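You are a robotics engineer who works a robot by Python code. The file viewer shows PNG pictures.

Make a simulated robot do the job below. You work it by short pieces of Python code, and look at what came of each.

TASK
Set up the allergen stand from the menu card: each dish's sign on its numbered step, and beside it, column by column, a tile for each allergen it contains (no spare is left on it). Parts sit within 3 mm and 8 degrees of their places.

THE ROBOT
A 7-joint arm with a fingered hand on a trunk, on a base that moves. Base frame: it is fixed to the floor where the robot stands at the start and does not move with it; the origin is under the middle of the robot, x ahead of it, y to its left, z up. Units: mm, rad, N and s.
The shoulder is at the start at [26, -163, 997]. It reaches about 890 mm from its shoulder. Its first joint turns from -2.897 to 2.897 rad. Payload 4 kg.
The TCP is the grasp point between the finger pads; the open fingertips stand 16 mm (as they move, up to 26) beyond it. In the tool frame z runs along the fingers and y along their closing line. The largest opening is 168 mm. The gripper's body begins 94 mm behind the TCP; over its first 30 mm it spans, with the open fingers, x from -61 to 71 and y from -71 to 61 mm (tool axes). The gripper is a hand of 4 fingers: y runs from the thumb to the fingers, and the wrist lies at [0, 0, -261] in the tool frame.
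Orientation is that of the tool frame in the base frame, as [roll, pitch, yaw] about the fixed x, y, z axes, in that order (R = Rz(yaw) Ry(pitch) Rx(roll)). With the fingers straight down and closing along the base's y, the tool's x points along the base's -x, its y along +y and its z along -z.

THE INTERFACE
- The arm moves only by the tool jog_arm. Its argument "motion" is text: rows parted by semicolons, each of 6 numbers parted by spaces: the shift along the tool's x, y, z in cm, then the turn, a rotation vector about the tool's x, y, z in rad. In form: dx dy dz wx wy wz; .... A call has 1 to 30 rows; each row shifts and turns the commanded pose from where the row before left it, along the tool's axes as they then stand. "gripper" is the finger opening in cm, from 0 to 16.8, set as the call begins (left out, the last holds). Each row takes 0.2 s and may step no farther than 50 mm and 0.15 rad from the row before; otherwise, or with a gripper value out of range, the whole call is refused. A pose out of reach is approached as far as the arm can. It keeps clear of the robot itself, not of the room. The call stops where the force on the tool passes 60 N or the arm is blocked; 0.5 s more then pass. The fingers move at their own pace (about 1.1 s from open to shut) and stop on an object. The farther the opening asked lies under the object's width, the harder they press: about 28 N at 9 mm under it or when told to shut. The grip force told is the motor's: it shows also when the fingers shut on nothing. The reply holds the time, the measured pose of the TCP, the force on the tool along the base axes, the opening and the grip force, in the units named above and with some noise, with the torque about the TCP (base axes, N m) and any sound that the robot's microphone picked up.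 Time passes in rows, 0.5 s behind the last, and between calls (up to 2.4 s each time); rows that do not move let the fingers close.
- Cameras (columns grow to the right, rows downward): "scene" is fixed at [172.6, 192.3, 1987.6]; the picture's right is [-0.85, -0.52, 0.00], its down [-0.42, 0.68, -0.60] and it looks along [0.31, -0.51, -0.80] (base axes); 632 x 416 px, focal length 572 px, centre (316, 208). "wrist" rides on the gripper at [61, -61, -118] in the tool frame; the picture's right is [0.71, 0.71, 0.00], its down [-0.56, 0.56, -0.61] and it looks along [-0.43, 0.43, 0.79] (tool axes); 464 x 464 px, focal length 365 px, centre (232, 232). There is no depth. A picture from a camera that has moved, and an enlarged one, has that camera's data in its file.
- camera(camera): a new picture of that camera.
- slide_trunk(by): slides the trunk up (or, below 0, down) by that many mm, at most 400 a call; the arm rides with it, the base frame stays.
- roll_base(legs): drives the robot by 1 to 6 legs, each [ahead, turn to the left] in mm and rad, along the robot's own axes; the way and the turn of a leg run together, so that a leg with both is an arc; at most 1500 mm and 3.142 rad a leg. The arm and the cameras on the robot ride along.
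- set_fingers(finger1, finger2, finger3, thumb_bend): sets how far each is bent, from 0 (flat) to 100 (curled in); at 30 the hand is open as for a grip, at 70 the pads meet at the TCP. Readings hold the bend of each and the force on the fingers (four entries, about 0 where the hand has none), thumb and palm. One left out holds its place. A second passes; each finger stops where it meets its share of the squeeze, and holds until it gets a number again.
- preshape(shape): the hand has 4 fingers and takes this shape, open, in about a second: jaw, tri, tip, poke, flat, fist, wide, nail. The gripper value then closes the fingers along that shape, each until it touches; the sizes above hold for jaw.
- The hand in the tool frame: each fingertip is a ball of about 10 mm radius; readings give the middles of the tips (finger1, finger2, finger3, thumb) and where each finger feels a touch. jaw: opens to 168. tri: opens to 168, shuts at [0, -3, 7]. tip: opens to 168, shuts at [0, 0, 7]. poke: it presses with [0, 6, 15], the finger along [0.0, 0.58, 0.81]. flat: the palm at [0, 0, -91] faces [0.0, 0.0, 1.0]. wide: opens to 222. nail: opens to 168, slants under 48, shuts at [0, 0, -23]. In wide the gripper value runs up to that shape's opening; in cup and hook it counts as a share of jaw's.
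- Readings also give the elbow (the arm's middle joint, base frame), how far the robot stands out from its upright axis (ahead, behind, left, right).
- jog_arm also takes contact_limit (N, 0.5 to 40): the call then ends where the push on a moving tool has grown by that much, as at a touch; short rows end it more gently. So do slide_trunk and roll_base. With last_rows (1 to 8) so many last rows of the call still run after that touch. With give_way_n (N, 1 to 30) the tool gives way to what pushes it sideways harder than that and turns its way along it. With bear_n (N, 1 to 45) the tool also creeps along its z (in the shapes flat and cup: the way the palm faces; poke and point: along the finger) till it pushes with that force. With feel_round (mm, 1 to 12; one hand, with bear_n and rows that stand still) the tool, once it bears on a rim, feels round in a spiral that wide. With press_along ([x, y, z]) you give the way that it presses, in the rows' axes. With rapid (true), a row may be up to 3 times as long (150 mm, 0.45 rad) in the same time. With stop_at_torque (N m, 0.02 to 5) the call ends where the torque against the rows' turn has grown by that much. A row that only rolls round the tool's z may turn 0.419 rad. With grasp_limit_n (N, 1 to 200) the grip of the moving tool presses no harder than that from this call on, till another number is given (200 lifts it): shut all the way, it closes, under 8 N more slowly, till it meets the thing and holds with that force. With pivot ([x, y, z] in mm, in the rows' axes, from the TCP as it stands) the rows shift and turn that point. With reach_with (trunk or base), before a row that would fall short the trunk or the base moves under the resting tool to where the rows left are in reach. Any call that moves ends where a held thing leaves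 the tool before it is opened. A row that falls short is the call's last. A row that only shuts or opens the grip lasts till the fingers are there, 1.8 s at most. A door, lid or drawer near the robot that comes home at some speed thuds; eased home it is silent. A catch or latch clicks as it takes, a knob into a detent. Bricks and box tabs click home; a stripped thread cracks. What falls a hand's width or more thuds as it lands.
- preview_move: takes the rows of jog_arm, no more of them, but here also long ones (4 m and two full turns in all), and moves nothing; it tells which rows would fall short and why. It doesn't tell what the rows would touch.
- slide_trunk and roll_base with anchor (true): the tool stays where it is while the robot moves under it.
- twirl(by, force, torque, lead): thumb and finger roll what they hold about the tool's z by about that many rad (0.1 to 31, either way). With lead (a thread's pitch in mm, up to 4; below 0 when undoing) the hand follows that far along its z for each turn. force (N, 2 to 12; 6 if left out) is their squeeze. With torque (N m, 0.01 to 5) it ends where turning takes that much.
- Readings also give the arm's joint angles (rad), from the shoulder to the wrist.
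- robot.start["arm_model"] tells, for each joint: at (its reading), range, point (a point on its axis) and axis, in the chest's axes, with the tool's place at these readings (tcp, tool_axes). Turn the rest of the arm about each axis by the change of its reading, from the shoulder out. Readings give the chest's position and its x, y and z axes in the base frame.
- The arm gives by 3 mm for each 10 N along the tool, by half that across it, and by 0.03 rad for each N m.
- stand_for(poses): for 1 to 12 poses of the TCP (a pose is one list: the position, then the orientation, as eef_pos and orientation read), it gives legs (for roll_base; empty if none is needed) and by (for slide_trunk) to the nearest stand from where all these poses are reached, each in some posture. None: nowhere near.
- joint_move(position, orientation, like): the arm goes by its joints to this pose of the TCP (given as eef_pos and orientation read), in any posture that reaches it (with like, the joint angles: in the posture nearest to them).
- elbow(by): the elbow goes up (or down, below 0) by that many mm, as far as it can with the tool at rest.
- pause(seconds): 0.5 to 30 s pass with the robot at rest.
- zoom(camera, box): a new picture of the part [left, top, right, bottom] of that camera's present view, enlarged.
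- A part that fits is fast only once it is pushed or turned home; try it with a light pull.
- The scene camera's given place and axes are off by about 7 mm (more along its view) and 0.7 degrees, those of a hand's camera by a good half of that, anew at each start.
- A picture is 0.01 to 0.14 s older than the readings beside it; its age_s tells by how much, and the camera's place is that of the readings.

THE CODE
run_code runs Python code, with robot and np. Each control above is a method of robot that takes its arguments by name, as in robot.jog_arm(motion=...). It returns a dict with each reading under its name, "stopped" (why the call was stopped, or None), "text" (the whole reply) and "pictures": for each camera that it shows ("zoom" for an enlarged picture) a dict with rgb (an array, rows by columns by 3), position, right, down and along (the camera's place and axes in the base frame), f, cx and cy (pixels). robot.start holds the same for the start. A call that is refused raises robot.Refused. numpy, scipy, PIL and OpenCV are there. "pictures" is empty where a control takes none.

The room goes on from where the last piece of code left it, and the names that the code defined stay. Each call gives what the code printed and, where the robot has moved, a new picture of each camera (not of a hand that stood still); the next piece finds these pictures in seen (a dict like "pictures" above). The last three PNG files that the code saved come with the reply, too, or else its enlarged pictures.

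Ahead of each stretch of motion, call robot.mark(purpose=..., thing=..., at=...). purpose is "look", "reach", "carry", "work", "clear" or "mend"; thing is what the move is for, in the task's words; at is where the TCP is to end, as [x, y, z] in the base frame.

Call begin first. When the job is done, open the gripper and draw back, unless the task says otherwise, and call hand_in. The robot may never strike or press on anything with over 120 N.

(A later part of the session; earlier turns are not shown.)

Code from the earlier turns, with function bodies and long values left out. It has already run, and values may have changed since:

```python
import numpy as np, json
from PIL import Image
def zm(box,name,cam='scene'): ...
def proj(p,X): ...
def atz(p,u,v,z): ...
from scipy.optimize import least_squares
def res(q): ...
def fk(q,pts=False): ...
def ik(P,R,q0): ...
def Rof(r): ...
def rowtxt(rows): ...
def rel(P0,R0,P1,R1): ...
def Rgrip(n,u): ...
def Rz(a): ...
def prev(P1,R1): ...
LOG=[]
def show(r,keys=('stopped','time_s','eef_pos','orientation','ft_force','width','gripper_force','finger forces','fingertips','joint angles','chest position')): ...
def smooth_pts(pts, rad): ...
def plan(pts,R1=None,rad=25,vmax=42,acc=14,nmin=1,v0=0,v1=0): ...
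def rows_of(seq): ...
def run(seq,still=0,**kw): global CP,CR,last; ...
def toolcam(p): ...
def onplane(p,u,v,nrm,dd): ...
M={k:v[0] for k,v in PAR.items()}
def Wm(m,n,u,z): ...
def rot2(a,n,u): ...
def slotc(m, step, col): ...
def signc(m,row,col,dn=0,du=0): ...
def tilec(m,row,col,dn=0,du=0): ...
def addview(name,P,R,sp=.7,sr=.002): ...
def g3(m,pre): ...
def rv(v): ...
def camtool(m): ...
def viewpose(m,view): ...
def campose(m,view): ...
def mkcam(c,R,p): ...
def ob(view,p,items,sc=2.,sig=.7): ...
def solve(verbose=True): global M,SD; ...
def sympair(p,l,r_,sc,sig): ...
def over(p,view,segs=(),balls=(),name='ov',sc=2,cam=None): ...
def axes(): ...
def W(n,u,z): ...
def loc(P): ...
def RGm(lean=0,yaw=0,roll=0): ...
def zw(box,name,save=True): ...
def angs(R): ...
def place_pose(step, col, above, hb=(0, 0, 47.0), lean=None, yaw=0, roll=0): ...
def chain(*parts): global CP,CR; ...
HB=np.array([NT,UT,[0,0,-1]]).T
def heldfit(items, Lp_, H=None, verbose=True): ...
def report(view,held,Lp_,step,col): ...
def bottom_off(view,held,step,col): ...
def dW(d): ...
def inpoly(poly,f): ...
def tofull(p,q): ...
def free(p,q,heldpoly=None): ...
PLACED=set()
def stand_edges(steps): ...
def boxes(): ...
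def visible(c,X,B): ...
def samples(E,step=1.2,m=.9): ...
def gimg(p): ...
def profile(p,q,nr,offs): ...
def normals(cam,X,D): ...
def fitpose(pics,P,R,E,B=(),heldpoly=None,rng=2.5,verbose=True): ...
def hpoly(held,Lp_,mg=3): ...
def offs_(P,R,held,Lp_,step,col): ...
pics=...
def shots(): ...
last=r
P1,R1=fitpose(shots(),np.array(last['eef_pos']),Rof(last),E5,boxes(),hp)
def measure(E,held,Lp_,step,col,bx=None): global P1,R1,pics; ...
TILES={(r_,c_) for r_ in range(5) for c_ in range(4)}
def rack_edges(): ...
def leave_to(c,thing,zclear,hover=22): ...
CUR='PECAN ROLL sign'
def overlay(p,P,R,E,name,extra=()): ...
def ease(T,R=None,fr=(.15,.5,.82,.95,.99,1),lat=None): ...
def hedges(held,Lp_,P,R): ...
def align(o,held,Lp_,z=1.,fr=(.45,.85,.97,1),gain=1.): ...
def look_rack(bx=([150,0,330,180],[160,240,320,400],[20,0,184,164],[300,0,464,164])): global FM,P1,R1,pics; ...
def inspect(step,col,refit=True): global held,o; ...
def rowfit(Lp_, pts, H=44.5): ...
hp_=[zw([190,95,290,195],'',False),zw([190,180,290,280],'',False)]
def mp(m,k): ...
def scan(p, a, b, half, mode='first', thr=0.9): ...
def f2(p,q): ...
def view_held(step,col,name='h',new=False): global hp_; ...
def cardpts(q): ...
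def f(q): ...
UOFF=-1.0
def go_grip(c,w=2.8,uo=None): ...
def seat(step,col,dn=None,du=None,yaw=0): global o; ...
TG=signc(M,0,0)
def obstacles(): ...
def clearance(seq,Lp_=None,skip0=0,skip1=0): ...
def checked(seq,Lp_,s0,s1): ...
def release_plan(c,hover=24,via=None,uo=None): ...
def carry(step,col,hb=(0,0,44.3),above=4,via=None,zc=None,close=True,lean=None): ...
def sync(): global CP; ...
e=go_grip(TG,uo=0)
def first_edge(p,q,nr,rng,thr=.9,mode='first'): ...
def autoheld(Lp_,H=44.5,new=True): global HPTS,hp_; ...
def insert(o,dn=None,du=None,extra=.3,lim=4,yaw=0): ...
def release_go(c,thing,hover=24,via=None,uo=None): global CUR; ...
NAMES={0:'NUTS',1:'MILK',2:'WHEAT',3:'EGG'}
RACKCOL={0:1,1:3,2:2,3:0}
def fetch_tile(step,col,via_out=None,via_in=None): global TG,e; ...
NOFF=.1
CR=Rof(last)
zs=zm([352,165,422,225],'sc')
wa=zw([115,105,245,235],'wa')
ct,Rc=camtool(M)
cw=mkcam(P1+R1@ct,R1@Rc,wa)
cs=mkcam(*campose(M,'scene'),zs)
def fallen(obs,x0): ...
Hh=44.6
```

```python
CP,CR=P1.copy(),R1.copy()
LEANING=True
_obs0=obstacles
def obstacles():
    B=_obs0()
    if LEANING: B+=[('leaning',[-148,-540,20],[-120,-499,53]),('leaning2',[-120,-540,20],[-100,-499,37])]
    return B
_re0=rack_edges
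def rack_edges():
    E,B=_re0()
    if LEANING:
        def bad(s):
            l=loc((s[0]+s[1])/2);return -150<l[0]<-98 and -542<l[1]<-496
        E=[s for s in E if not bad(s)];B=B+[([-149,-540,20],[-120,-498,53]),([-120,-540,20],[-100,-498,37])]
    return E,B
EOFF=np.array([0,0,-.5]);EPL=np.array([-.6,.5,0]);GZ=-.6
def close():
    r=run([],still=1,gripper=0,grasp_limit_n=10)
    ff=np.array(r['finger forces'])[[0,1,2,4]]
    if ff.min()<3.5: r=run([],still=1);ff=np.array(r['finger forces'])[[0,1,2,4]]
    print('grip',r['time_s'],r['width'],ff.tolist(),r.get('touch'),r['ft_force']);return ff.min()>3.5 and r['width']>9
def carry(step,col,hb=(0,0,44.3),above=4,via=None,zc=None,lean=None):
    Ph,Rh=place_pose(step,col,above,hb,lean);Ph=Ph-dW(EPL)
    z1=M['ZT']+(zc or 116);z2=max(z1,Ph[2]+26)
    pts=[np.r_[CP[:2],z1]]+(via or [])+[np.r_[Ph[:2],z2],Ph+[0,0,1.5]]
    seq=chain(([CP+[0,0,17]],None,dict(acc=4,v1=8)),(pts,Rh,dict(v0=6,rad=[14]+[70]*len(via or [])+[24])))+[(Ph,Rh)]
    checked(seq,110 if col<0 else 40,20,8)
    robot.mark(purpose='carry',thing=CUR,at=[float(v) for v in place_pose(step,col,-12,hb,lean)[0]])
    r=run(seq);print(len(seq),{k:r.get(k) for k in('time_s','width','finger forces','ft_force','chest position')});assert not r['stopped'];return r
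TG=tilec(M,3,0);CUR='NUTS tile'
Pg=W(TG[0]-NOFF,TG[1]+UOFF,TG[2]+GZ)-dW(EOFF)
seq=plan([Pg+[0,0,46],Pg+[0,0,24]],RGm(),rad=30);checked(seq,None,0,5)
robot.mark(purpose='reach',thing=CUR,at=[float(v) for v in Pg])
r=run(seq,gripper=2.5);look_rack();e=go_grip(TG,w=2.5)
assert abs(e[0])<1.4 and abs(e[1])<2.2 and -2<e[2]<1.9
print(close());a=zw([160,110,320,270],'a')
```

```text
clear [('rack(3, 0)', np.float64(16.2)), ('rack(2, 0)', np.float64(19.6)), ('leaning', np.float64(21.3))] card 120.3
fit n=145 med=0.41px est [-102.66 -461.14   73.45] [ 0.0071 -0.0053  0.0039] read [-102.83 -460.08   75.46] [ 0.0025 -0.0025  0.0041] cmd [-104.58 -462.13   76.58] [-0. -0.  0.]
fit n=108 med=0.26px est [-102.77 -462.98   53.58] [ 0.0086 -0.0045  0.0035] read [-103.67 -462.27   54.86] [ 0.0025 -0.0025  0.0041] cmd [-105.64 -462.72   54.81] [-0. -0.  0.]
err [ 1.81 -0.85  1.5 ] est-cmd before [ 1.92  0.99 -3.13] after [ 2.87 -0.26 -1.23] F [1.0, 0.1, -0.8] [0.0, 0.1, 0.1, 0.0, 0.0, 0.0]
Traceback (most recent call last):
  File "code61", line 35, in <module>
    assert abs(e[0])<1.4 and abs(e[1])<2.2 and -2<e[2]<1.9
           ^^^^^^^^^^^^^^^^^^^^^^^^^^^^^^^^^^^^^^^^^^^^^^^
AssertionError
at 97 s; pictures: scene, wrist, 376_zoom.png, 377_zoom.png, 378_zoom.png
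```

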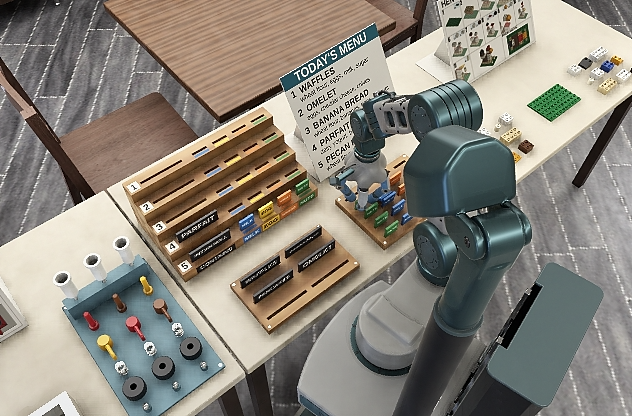

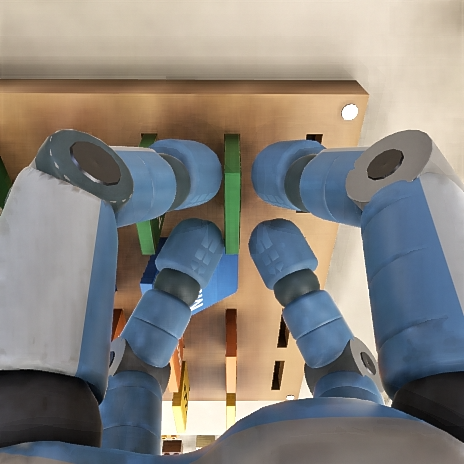

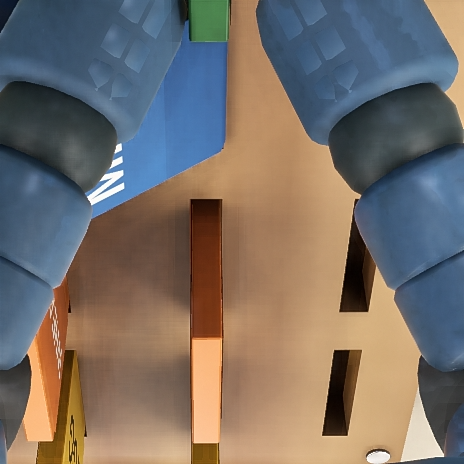

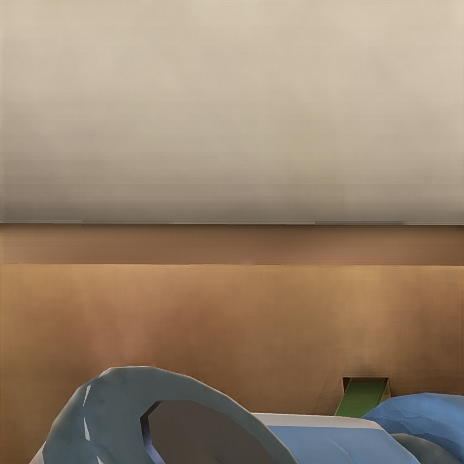

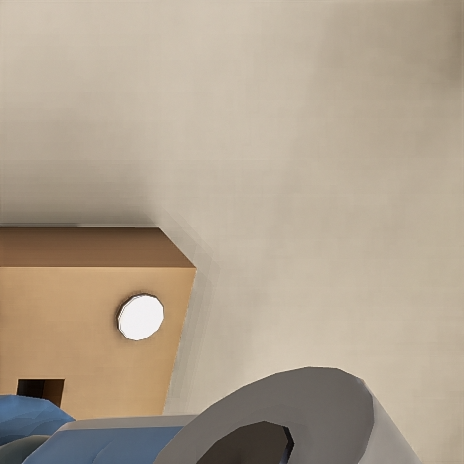

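```python
CP=CP+dW([2.6,.6,-.8]);CR=RGm(.005,.003,-.003)
r=run(ease(CP+dW([-1.6,0,-1.2]),RGm(),fr=(.9,1)));look_rack()
e=loc(P1)-np.array([TG[0]-NOFF,TG[1]+UOFF,TG[2]+GZ]);print(e)
assert abs(e[0])<1.4 and abs(e[1])<2.2 and -2<e[2]<1.9
assert close()
TILES.discard((3,0))
carry(4,3,hb=(0.2,-e[1]-.3,44+e[2]),above=4.5,via=[W(-15,-380,140)])
inspect(4,3);view_held(4,3)
```

```text
fit n=94 med=0.25px est [-104.38 -462.3    50.84] [ 0.0014 -0.0031  0.004 ] read [-103.17 -462.52   52.96] [0.0003 0.0025 0.0031] cmd [-104.64 -462.12   52.81] [-0. -0.  0.]
[ 0.20162754 -0.16782372 -1.23896518]
grip 99.3 12.4 [7.8, 8.6, 8.9, 7.4] [[8.8, -4.6, 5.5], [-5.0, 10.0, 5.9], [-9.1, 4.6, 5.9], [5.1, -9.0, 5.6]] [0.0, -1.2, -0.5]
clear [('step4', np.float64(10.3)), ('card', np.float64(11.4)), ('rack(2, 0)', np.float64(12.2))] card 11.4
13 {'time_s': 102.2, 'width': 12.7, 'finger forces': [8.8, 9.7, 10.0, 0.0, 8.5, 0.1], 'ft_force': [-0.5, 0.4, -0.1], 'chest position': [219.5, -289.0, 1073.4]}
widths [138.0, 128.0, -112.0, 138.0] rows [130.3, 178.6, 259.9]
held [0.366, 0.185, 0.253, -0.003, 0.002, 0.013] res [0.0, 0.0, -0.0, 0.0, -0.1, 0.0]
fit n=130 med=0.25px est [  60.48 -367.25  113.3 ] [0.0423 0.0022 0.001 ] read [  60.44 -367.44  112.16] [ 0.0421  0.0017 -0.0003] cmd [  60.94 -368.76  112.24] [0.05 0.   0.  ]
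t 102.2 F [-0.5, 0.4, -0.1] offs [[-0.34, 1.31, 4.04], [-0.06, 1.31, 4.05], [0.21, 1.31, 4.07]]
at 102 s; pictures: scene, wrist, h.png
```

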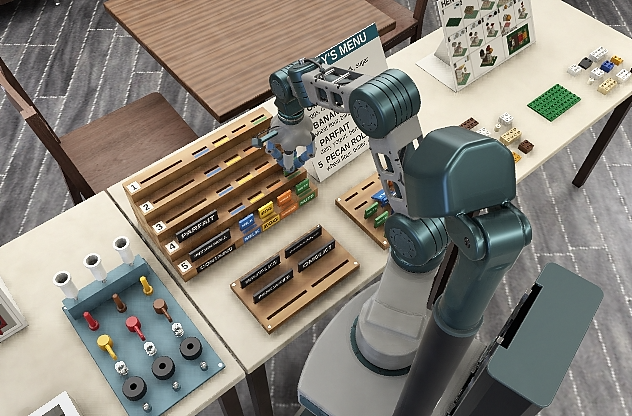

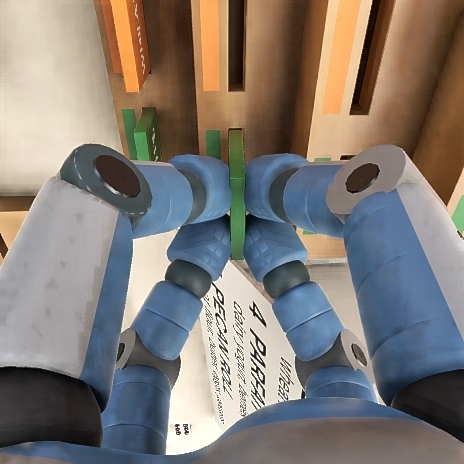

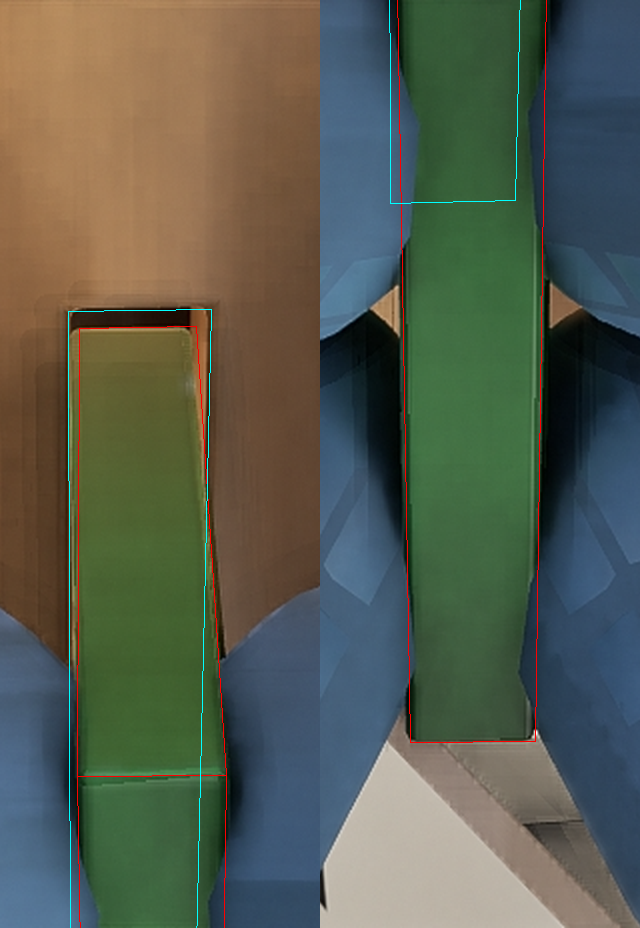

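```python
_ah=autoheld
def autoheld(Lp_,H=44.5,new=True):
    global HPTS
    import io,contextlib
    with contextlib.redirect_stdout(io.StringIO()): _ah(Lp_,H,new)
    p0=hp_[0];b=HPTS[0][2];yb=f2(p0,b)[1];xc=f2(p0,b)[0];wexp=122 if Lp_==40 else 137;cs_=[]
    for dy in (1.5,2.5,4,6,8):
        for thr in (.9,.45):
            l=scan(p0,(xc,yb+dy),(xc-14,yb+dy),.7,thr=thr);r_=scan(p0,(xc,yb+dy),(xc+14,yb+dy),.7,thr=thr)
            if l is not None and r_ is not None and abs(r_[0]-l[0]-wexp-.5*dy)<7: cs_.append((l[0]+r_[0])/2-.25*dy)
    if cs_: HPTS[0]=(0,HPTS[0][1],(np.median(cs_),b[1]),'xy')
    print('bottom x',np.round(cs_).tolist(),'rows',[round(f2(hp_[i],q)[1],1) for i,X,q,w in HPTS[:3]],'sides',len(HPTS)-3)
    return rowfit(Lp_,HPTS,H)
held=autoheld(40,new=False);o=offs_(P1,R1,held,40,4,3);print(o)
def corr(d,dead=.0): return d
def place(step,col,z=1.8):
    # centre over the mouth if needed, then lower in
    global o
    Lp_=110 if col<0 else 40
    if max(abs(o[1,0]),abs(o[1,1]))>.8 or abs(o[0,0]-o[2,0])>.8:
        e0=loc(P1)-loc(CP)
        run(align(o,held,Lp_,z=min(z+abs(o[0,2]-o[2,2])/2,o[1,2]),fr=(.6,.95,1),gain=.85));o=inspect(step,col);print('est-cmd',np.round(e0,2),np.round(loc(P1)-loc(CP),2));view_held(step,col)
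        if max(abs(o[1,0]),abs(o[1,1]))>1.1: return False
    return seat(step,col,dn=-o[1,0]*.8,du=-o[1,1]*.7,yaw=(o[0,0]-o[2,0])/Lp_)
print(place(4,3))
```

```text
bottom x [420.0, 420.0, 420.0, 420.0] rows [np.float64(130.3), np.float64(259.9), np.float64(178.6)] sides 2
held [0.366, 0.19, 0.261, -0.003, 0.011, 0.013] res [0.0, 0.0, -0.0, 0.0, -0.1, 0.0]
[[-0.73  1.31  4.03]
 [-0.45  1.31  4.05]
 [-0.18  1.32  4.07]]
bottom x [423.0, 428.0, 422.0, 428.0, 422.0, 422.0, 422.0] rows [np.float64(130.1), np.float64(259.8), np.float64(179.3)] sides 2
held [0.066, -0.165, -0.024, 0.006, 0.006, 0.003] res [0.0, 0.0, -0.0, -0.0, -0.0, 0.0]
fit n=127 med=0.25px est [  60.76 -368.09  110.35] [ 0.0474  0.0003 -0.0121] read [  59.25 -369.21  110.46] [ 0.0464 -0.     -0.0134] cmd [  61.33 -369.87  110.01] [ 0.05   -0.0003 -0.0137]
t 102.8 F [0.1, 0.5, -0.2] offs [[0.17, 0.41, 0.95], [-0.02, 0.41, 0.82], [-0.2, 0.41, 0.69]]
est-cmd [-0.46  1.51  1.06] [-0.57  1.78  0.34]
{'time_s': 104.1, 'ft_force': [0.8, -1.3, 0.9], 'width': 13.2, 'finger forces': [10.0, 10.7, 11.3, 0.0, 8.5, 0.0]}
fit n=117 med=0.26px est [  60.07 -368.86   97.45] [ 0.0479  0.0006 -0.0034] read [  60.58 -369.71   97.36] [ 0.045  -0.0012 -0.0034] cmd [  60.84 -370.16   96.89] [ 0.05   -0.0001 -0.0045]
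t 104.1 F [0.8, -1.3, 0.9] offs [[-0.67, -0.34, -11.94], [-0.68, -0.34, -12.08], [-0.69, -0.34, -12.21]]
est-cmd [-0.57  1.78  0.34] [-0.77  1.3   0.56]
True
at 104 s; pictures: scene, wrist, h.png, seat.png
```

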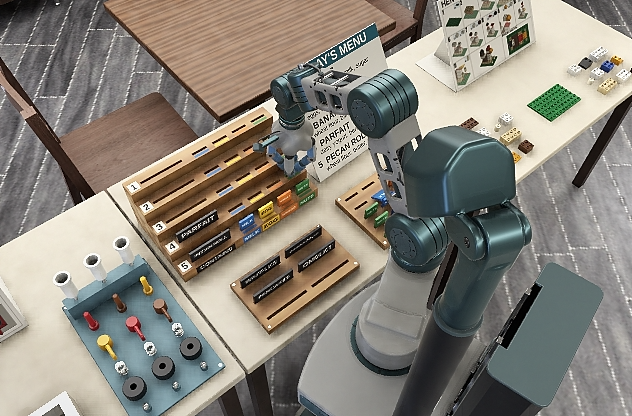

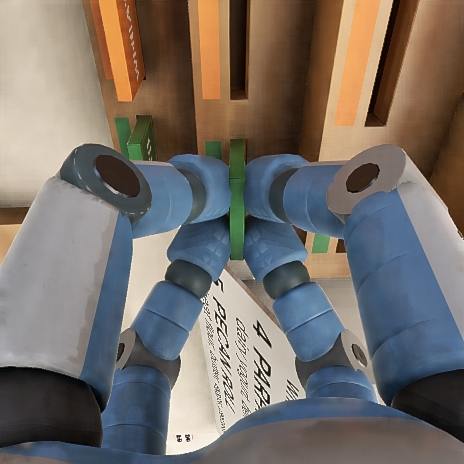

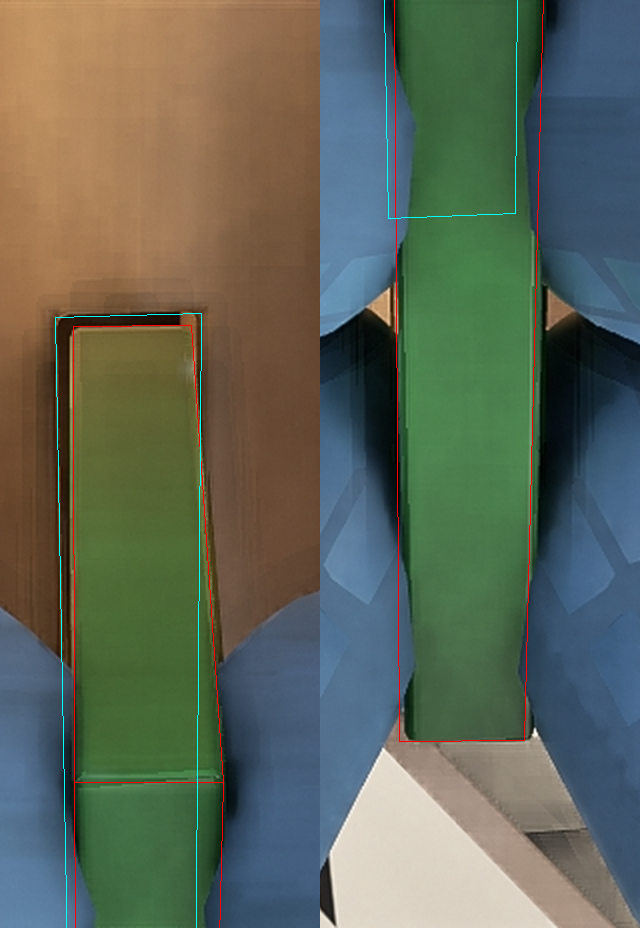

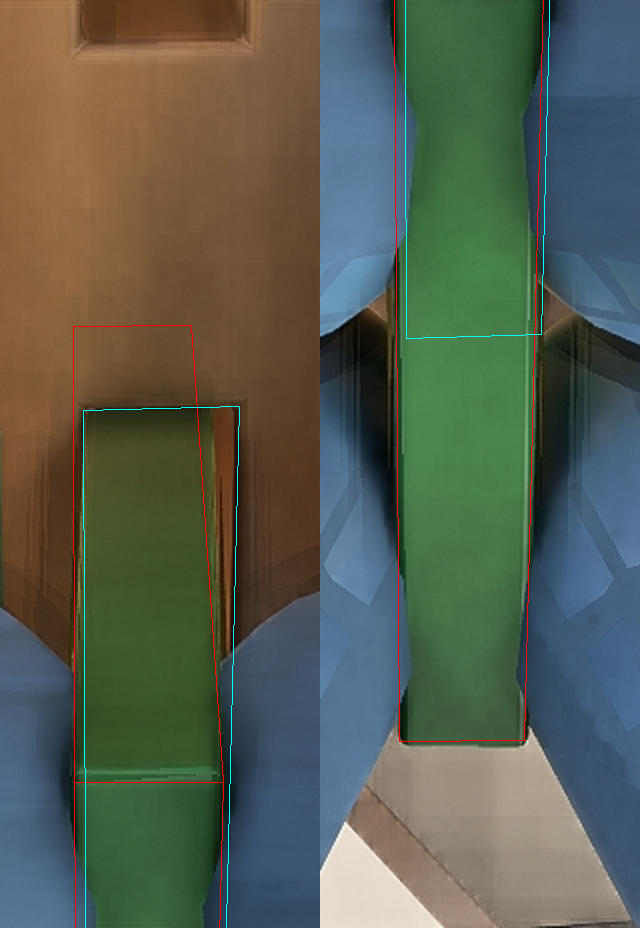

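```python
def fetch_tile(step,col,row,via_out=None,via_in=None):
    global TG,e
    rc=RACKCOL[col];TG=tilec(M,row,rc);assert (row,rc) in TILES
    release_go(TG,NAMES[rc]+' tile',via=via_out);look_rack()
    assert np.abs(loc(P1)-loc(last['eef_pos'])).max()<3.5
    e=go_grip(TG,w=2.5)
    take_tile(step,col,row,via_in)
def take_tile(step,col,row,via_in=None):
    rc=RACKCOL[col]
    assert abs(e[0])<1.4 and abs(e[1])<2.2 and -2<e[2]<1.6,'offset'
    assert close()
    TILES.discard((row,rc))
    carry(step,col,hb=(0.2,-e[1]-.3,44.2+e[2]*.7),above=4.5,via=via_in)
    inspect(step,col);view_held(step,col)
def go_grip(c,w=2.5,uo=None):
    want=W(c[0]-NOFF,c[1]+(UOFF if uo is None else uo),c[2]+GZ);e0=loc(P1)-loc(CP)
    d=loc(want)-loc(P1)
    d[0]=np.sign(d[0])*max(abs(d[0])-.4,0)*.9;d[1]=np.sign(d[1])*max(abs(d[1])-.4,0);d[2]-=.3
    r=run(ease(CP+dW(d),fr=(.15,.5,.85,1),lat=(.4,.8,1,1)),gripper=w)
    look_rack();print('err',np.round(loc(P1)-loc(want),2),'est-cmd before',np.round(e0,2),'after',np.round(loc(P1)-loc(CP),2),'F',r['ft_force'],r['finger forces'])
    return loc(P1)-loc(want)
EOFF=np.array([0,.5,-.8]);EPL=np.array([-.6,1.5,.5])
fetch_tile(4,0,0,via_out=[W(-25,-385,130)])
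```

```text
clear [('(4, 3)', np.float64(5.8)), ('card', np.float64(7.9)), ('step3', np.float64(15.8))] card 7.9
{'time_s': 107.9, 'ft_force': [0.6, 0.5, -0.1], 'chest position': [219.3, -288.9, 1073.5]}
fit n=154 med=0.63px est [-213.82 -522.17   76.49] [ 0.0004 -0.0024 -0.0019] read [-215.09 -521.35   75.86] [ 0.0004 -0.0004 -0.0009] cmd [-212.68 -520.64   76.88] [ 0. -0.  0.]
fit n=125 med=0.61px est [-213.1  -518.93   51.94] [-0.0061 -0.0057 -0.0022] read [-212.56 -516.37   54.66] [ 0.0025 -0.0011 -0.0009] cmd [-212.02 -519.01   52.17] [ 0. -0.  0.]
err [-0.42  1.21 -0.14] est-cmd before [-1.14 -1.53 -0.39] after [-1.08  0.08 -0.23] F [2.4, -1.6, 4.5] [4.9, 0.0, 0.4, 0.1, 0.4, 0.0]
grip 110.8 21.7 [6.7, 6.2, 6.2, 4.6] [[15.5, -5.3, 5.7], [0.8, 9.4, 6.1], [-11.2, 5.1, 4.6], [5.1, -10.3, 3.4]] [1.7, -0.8, 0.0]
clear [('rack(1, 1)', np.float64(11.7)), ('step4', np.float64(11.7)), ('step3', np.float64(14.8))] card 118.2
18 {'time_s': 115.0, 'width': 22.1, 'finger forces': [6.8, 4.1, 2.4, 0.1, 6.8, 0.0], 'ft_force': [0.3, -0.1, -0.1], 'chest position': [219.5, -288.9, 1073.1]}
Traceback (most recent call last):
  File "code42", line 51, in inspect
    if refit: held=autoheld(Lp_)
                   ~~~~~~~~^^^^^
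  File "code63", line 5, in autoheld
    with contextlib.redirect_stdout(io.StringIO()): _ah(Lp_,H,new)
                                                    ~~~^^^^^^^^^^^
  File "code57", line 26, in autoheld
    b=scan(p0,(xc,y),(xc,y-32),2.5,'outer');yb=f2(p0,b)[1]
                                               ~~^^^^^^
  File "code49", line 7, in f2
    def f2(p,q): return tofull(p,np.array(q)/2)
                                 ~~~~~~~~~~~^~
TypeError: unsupported operand type(s) for /: 'NoneType' and 'int'
at 115 s; pictures: scene, wrist, 420_zoom.png, 424_zoom.png, 425_zoom.png
```

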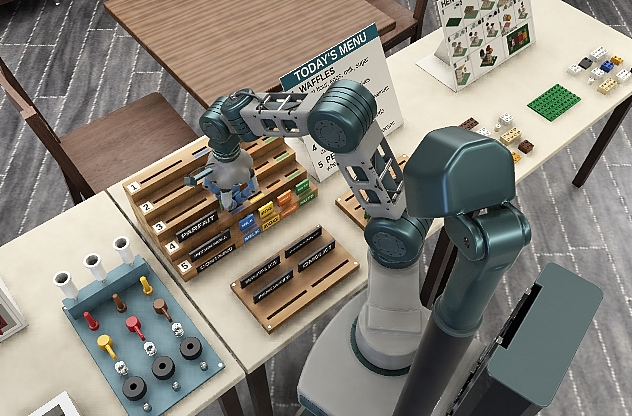

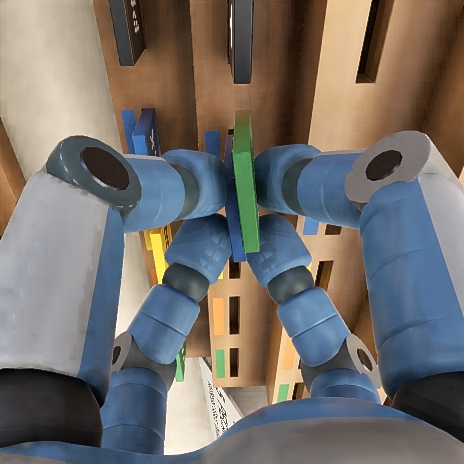

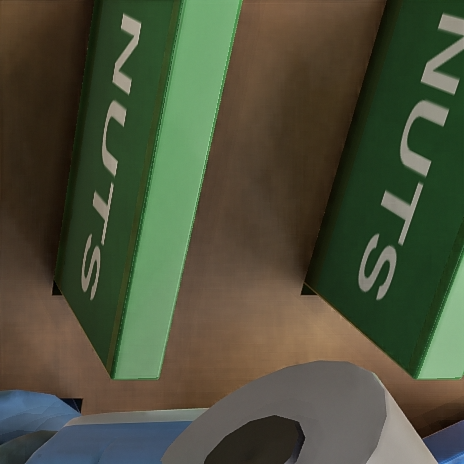

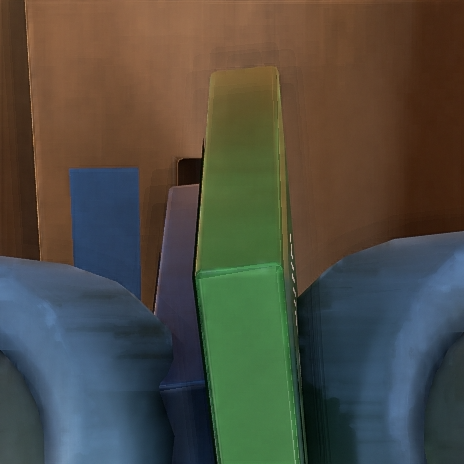

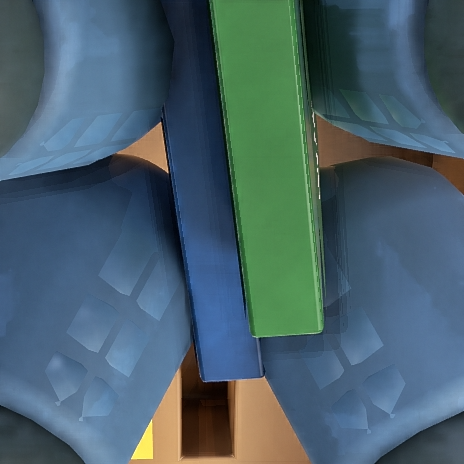

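```python
import os,glob
print(last['text'])
fs=sorted(glob.glob('*_zoom.png'))[-16:];print(fs);print(sorted(os.listdir('.'))[-40:])
ims=[Image.open(f) for f in fs if 411<=int(f.split('_')[0])<=421]
im=Image.new('RGB',(4*310,3*310))
for i,a in enumerate(ims[:12]): im.paste(a.resize((310,310)),((i%4)*310,(i//4)*310))
im.save('hist.png')
zs=zm([195,135,335,255],'sc');Image.fromarray(zs['rgb']).resize((1264,832),Image.LANCZOS).save('sc.png')
print([(l[2]['time_s'],l[2]['width'],l[2]['finger forces'],l[2]['ft_force']) for l in LOG[-6:]])
```

```text
time_s: 115.0
eef_pos: [757.2, -418.7, 913.2]
orientation: [3.113, -0.031, 0.456]
ft_force: [0.3, -0.1, -0.1]
torque: [0.01, -0.03, -0.03]
width: 22.1
gripper_force: 7.0
shape: jaw
bend: [66.0, 67.0, 68.0, 65.0]
finger forces: [6.8, 4.1, 2.4, 0.1, 6.8, 0.0]
fingertips: [[20.1, 0.1, 5.3], [0.0, 16.2, 5.1], [-13.6, 0.0, 4.1], [0.2, -17.0, 5.3]]
touch: [[14.6, -4.0, 5.9], [-1.6, 10.3, 5.7], [-7.7, 5.0, 5.1], [6.0, -12.0, 5.6]]
joint angles: [1.023, -1.192, 0.401, 1.747, 0.026, 0.953, 1.171]
elbow: [486.7, -432.8, 1299.4]
joints allow a turn about the tool's z of: [1.745, -4.189]
trunk travel left (down, up): [-557.0, 33.0]
robot x, y, heading: [219.7, -288.3, -0.087]
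stands out: [612.0, 262.0, 267.0, 267.0]
chest position: [219.5, -288.9, 1073.1]
chest axes: [[0.9959, -0.0908, -0.0001], [0.0908, 0.9959, 0.0], [0.0001, 0.0, 1.0]]
[]
['legs.png', 'menu.png', 'menu2.png', 'now.json', 'pics', 'printed.txt', 'racks.png', 's2.png', 'sL.png', 'sR.png', 'sc.png', 'seat.png', 'signs.png', 'stand.png', 't2.png', 'ta.png', 'tb.png', 'tiles.png', 'v1.png', 'v1a.png', 'v1b.png', 'v1c.png', 'v2a.png', 'v2b.png', 'v3a.png', 'v3b.png', 'v3c.png', 'v4a.png', 'v4b.png', 'v4c.png', 'v4d.png', 'v5a.png', 'v5b.png', 'v5c.png', 'v6a.png', 'v6b.png', 'v6c.png', 'w0.png', 'w0full.png', 'wa.png']
sc (416, 632, 3) {'position': array([ 172.6,  192.3, 1987.6]), 'right': array([-0.8541, -0.5202,  0.    ]), 'down': array([-0.4167,  0.6842, -0.5985]), 'along': array([ 0.3113, -0.5112, -0.8011]), 'f': 1981.1, 'cx': 492.8, 'cy': 253.1, 'age_s': 0.068}
[(102.8, 12.8, [9.4, 9.5, 10.2, 0.1, 8.6, 0.1], [0.1, 0.5, -0.2]), (104.1, 13.2, [10.0, 10.7, 11.3, 0.0, 8.5, 0.0], [0.8, -1.3, 0.9]), (107.9, 18.3, [0.8, 0.8, 0.9, 0.1, 0.4, 0.0], [0.6, 0.5, -0.1]), (109.0, 26.2, [4.9, 0.0, 0.4, 0.1, 0.4, 0.0], [2.4, -1.6, 4.5]), (110.8, 21.7, [6.7, 6.2, 6.2, 0.0, 4.6, 0.0], [1.7, -0.8, 0.0]), (115.0, 22.1, [6.8, 4.1, 2.4, 0.1, 6.8, 0.0], [0.3, -0.1, -0.1])]
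at 115 s; pictures: hist.png, sc.png
```

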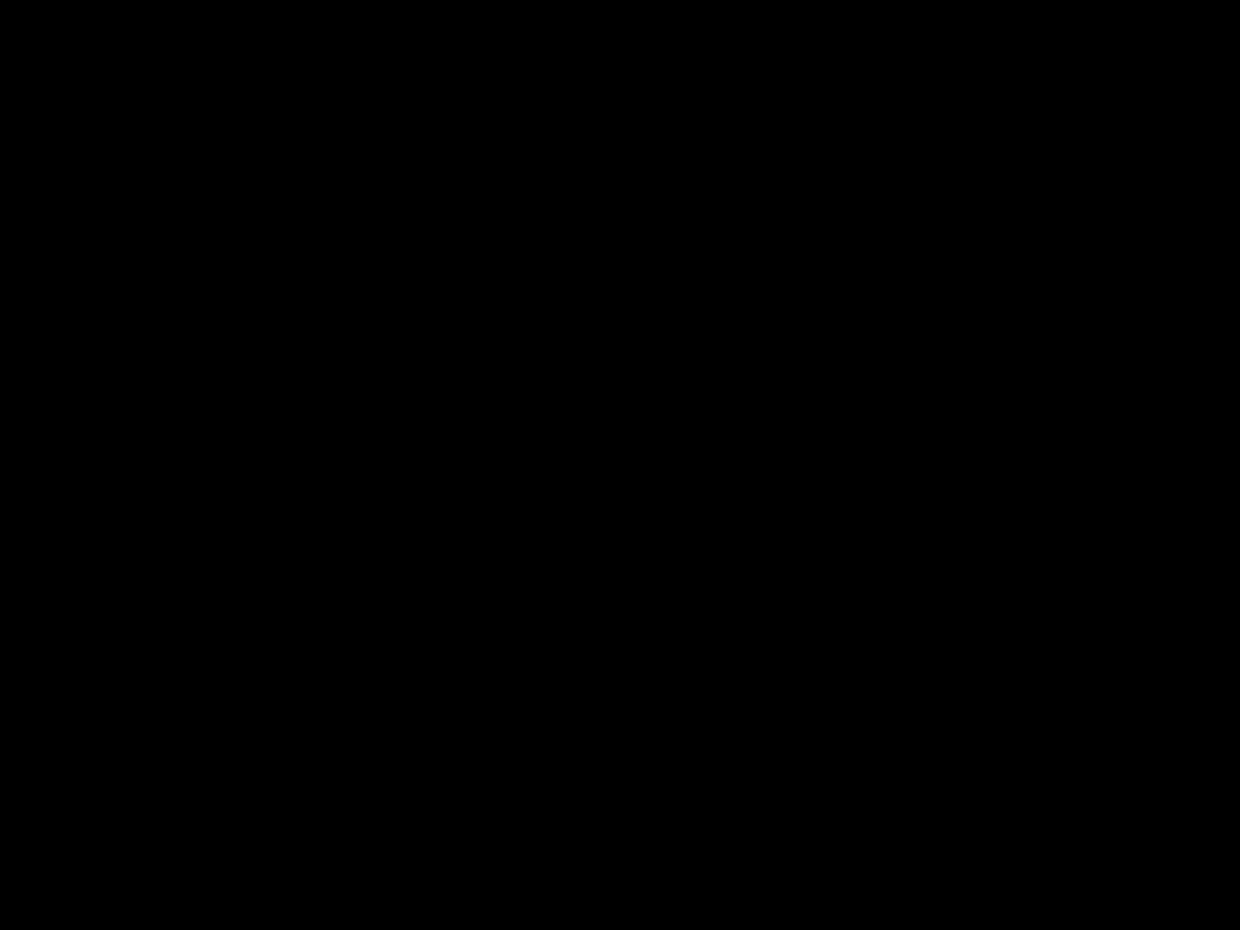

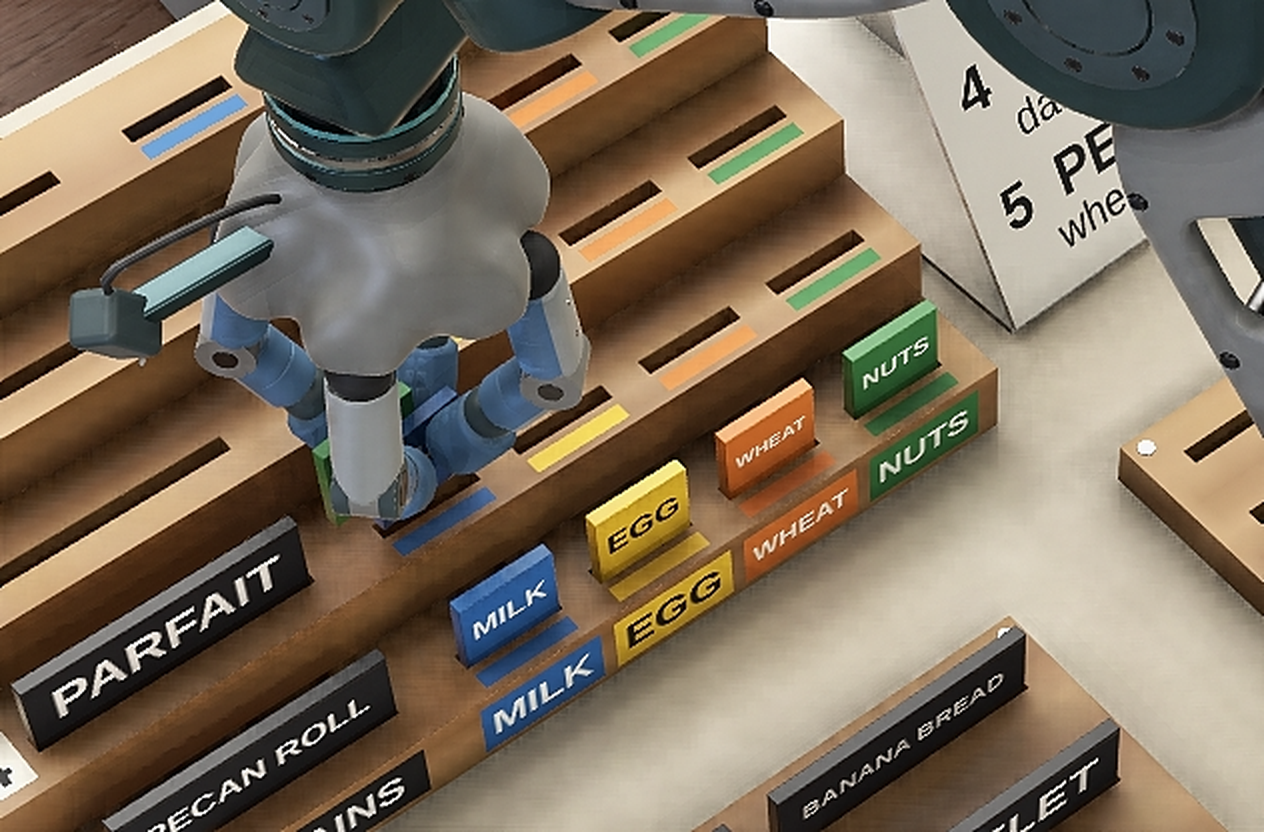

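```python
fs=sorted(glob.glob('pics/*'))[-22:];print(fs)
sel=[f for f in fs if 'zoom' in f and f.endswith('.png') and 411<=int(os.path.basename(f).split('_')[0])<=420]
im=Image.new('RGB',(4*310,2*310))
for i,f in enumerate(sel[-8:]): im.paste(Image.open(f).resize((310,310)),((i%4)*310,(i//4)*310))
im.save('hist.png')
hp_=[zw([190,95,290,195],'h0'),zw([190,180,290,280],'h1')]
```

```text
['pics/414_zoom.json', 'pics/414_zoom.png', 'pics/415_zoom.json', 'pics/415_zoom.png', 'pics/417_zoom.json', 'pics/417_zoom.png', 'pics/418_zoom.json', 'pics/418_zoom.png', 'pics/419_zoom.json', 'pics/419_zoom.png', 'pics/420_zoom.json', 'pics/420_zoom.png', 'pics/424_zoom.json', 'pics/424_zoom.png', 'pics/425_zoom.json', 'pics/425_zoom.png', 'pics/426_scene.json', 'pics/426_scene.png', 'pics/426_wrist.json', 'pics/426_wrist.png', 'pics/427_zoom.json', 'pics/427_zoom.png']
at 115 s; pictures: hist.png, h0.png, h1.png
```

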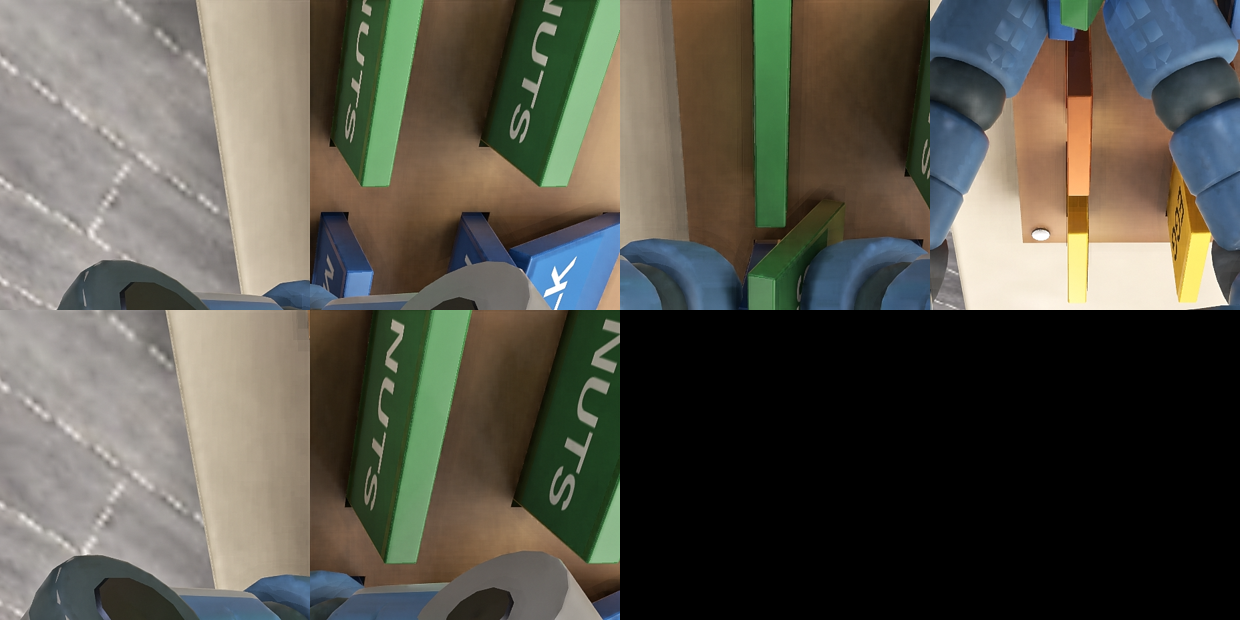

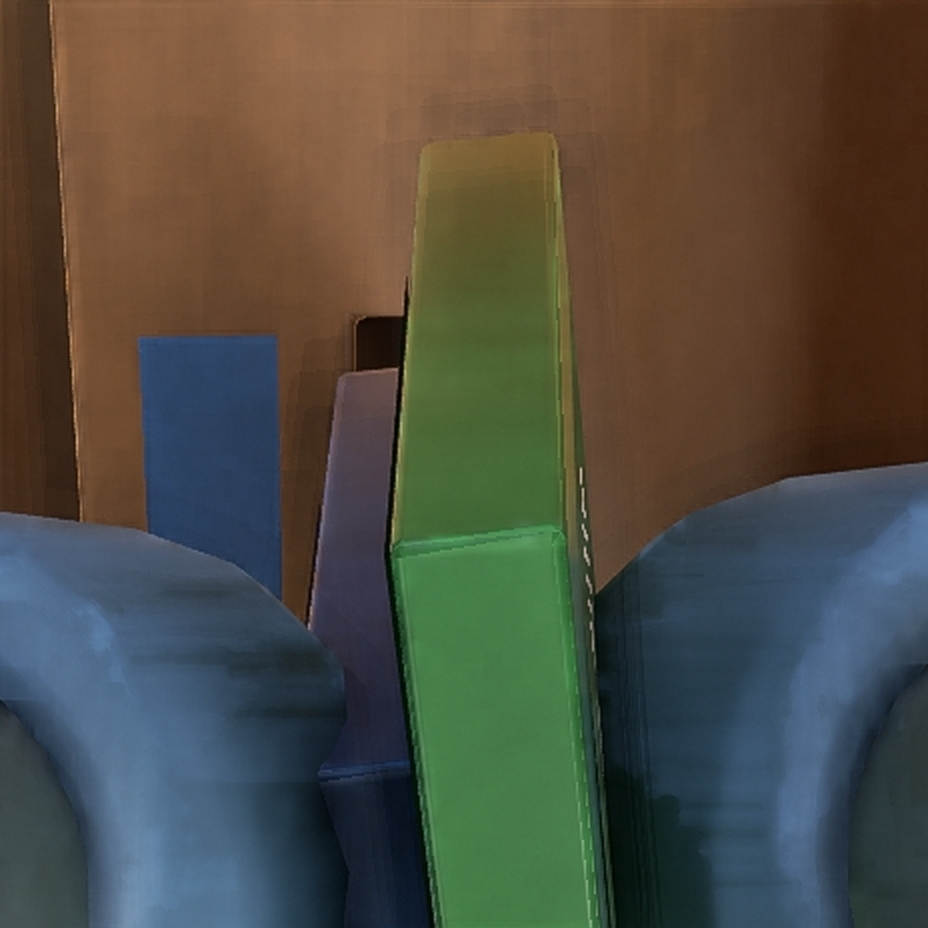

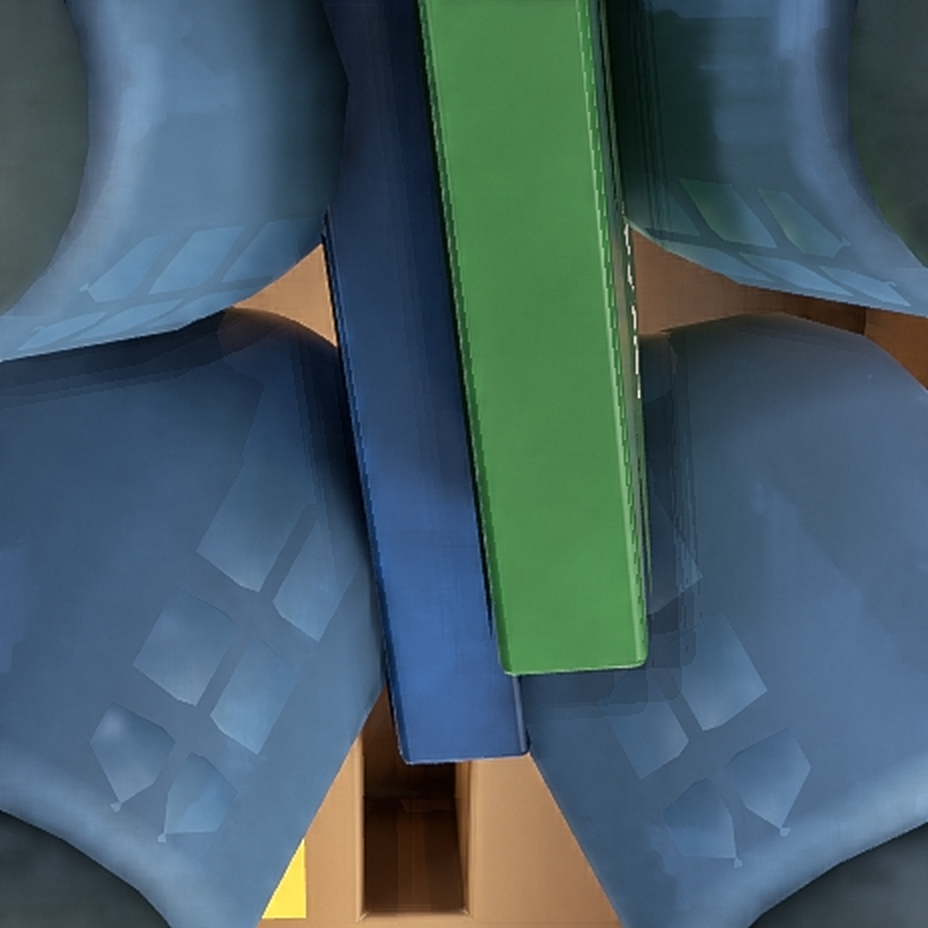

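```python
PLACED.discard((4,3))
def rowfit2(pts,x0):
    c,R=camtool(M);cams=[mkcam(c,R,p) for p in hp_]
    def f(x):
        out=[]
        for i,X,q,w in pts:
            e=proj(cams[i],HB@x[:3]+HB@rv(x[3:6])@np.array(X,float))[0]-np.array(q)/2
            out+=[e['xy'.index(k)]/.7 for k in w]
        return np.r_[out,x[3]/.2,x[4]/.1,x[5]/.2]
    s=least_squares(f,x0,x_scale=[1,1,1,.01,.01,.01]);x=s.x
    print('held',np.round(x,3).tolist(),'res',np.round(s.fun[:-3],1).tolist())
    for nm,X in (('BL',(0,20,-44.5)),('BR',(0,-20,-44.5)),('TL',(0,20,0)),('TR',(0,-20,0))): print('  ',nm,np.round(x[:3]+rv(x[3:6])@np.array(X,float),1))
    return HB@x[:3],HB@rv(x[3:6]),44.5
hm=rowfit2([(0,(-3,20,-44.5),(337,374),'xy'),(0,(0,20,0),(365,767),'y'),(1,(-3,-20,0),(402,764),'xy'),(1,(3,-20,0),(528,755),'xy'),(1,(-3,1.2,0),(336,290),'x')],[-2,0,0,0,0,.1])
hn=rowfit2([(0,(-3,20,-44.5),(420,146),'xy'),(0,(3,20,-44.5),(554,131),'xy'),(0,(-3,20,0),(393,544),'xy'),(0,(3,20,0),(562,526),'xy'),(1,(-3,-20,0),(505,675),'xy'),(1,(3,-20,0),(646,665),'xy')],[4,10,12,0,0,.1])
o=measure(stand_edges([5,4,3]),hm,40,4,0,([150,40,310,200],[160,240,320,400],[300,10,440,150]))
Image.fromarray(pics[0]['rgb']).save('a.png')
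```

```text
held [-1.057, 0.4, 0.738, -0.058, -0.045, 0.135] res [0.0, 0.1, 0.1, -1.2, 0.0, 1.2, -0.2, 0.0]
   BL [ -1.6  17.7 -44.9]
   BR [  3.8 -21.8 -42.4]
   TL [-3.7 20.2 -0.5]
   TR [  1.6 -19.4   2. ]
held [3.322, 15.882, 12.159, -0.054, -0.029, 0.117] res [0.1, -0.1, -0.1, 0.4, -2.5, -0.2, 2.5, 0.6, -2.2, -0.2, 2.3, -0.6]
   BL [  2.4  33.4 -33.4]
   BR [  7.1  -6.3 -31.2]
   TL [ 1.  35.7 11.1]
   TR [ 5.6 -4.  13.3]
fit n=221 med=0.16px est [  60.66 -192.75  113.2 ] [ 0.0423  0.0011 -0.0016] read [  61.34 -193.82  112.76] [ 0.0421  0.0017 -0.0023] cmd [  60.88 -194.35  113.08] [0.05 0.   0.  ]
t 115.0 F [0.3, -0.1, -0.1] offs [[-1.65, -0.6, 3.29], [0.92, -0.39, 4.59], [3.5, -0.18, 5.9]]
at 115 s; pictures: a.png
```

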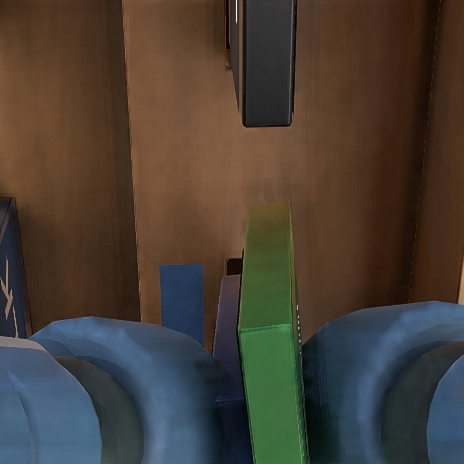

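```python
def partR(lean=0,yaw=0):
    n,u=axes();return rv(-u*lean)@Rz(yaw)@np.array([n,u,[0,0,1]]).T
def pose_for(held,bottom,lean=0):
    t,Rp,H=held;R=partR(lean)@Rp.T;return W(*bottom)-R@(t+Rp@np.array([0,0,-H])),R
RS=tilec(M,4,1)*[1,1,0]+[0,0,M['rz']]
Ph,Rh=pose_for(hm,RS+[0,0,5],lean=.015);print(loc(Ph),angs(Rh))
l=loc(CP)
seq=plan([W(l[0]-2,l[1],142),W(-45,-330,132),np.r_[Ph[:2],M['ZT']+105],Ph+[0,0,1]],Rh,rad=[16,70,28],vmax=34,acc=9)+[(Ph,Rh)]
checked(seq,50,8,8);print(len(seq))
robot.mark(purpose='mend',thing='MILK tile and NUTS tile',at=[float(v) for v in Ph-[0,0,17]])
r=run(seq);print({k:r.get(k) for k in('time_s','width','finger forces','ft_force')})
look_rack(([150,0,330,180],[160,240,320,400],[20,0,184,164]))
hp_=[zw([190,95,290,195],'h0'),zw([190,180,290,280],'h1')]
overlay(pics[0],P1,R1,rack_edges()[0],'a',hedges(hm,40,P1,R1))
```

```text
[ -68.15 -519.65   68.67] [-0.0298  0.0592 -0.1345]
clear [('step4', np.float64(12.6)), ('step3', np.float64(15.8)), ('(4, -1)', np.float64(23.2))] card 81.4
17
{'time_s': 118.9, 'width': 21.3, 'finger forces': [7.0, 3.9, 1.8, 0.0, 7.1, 0.0], 'ft_force': [0.5, 0.3, -0.8]}
fit n=180 med=0.20px est [ -70.43 -518.89   68.74] [-0.0358  0.0582 -0.1356] read [ -70.69 -517.39   69.76] [-0.0348  0.0567 -0.1365] cmd [ -68.15 -519.65   68.67] [-0.0298  0.0592 -0.1345]
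at 119 s; pictures: scene, wrist, h0.png, h1.png, a.png
```

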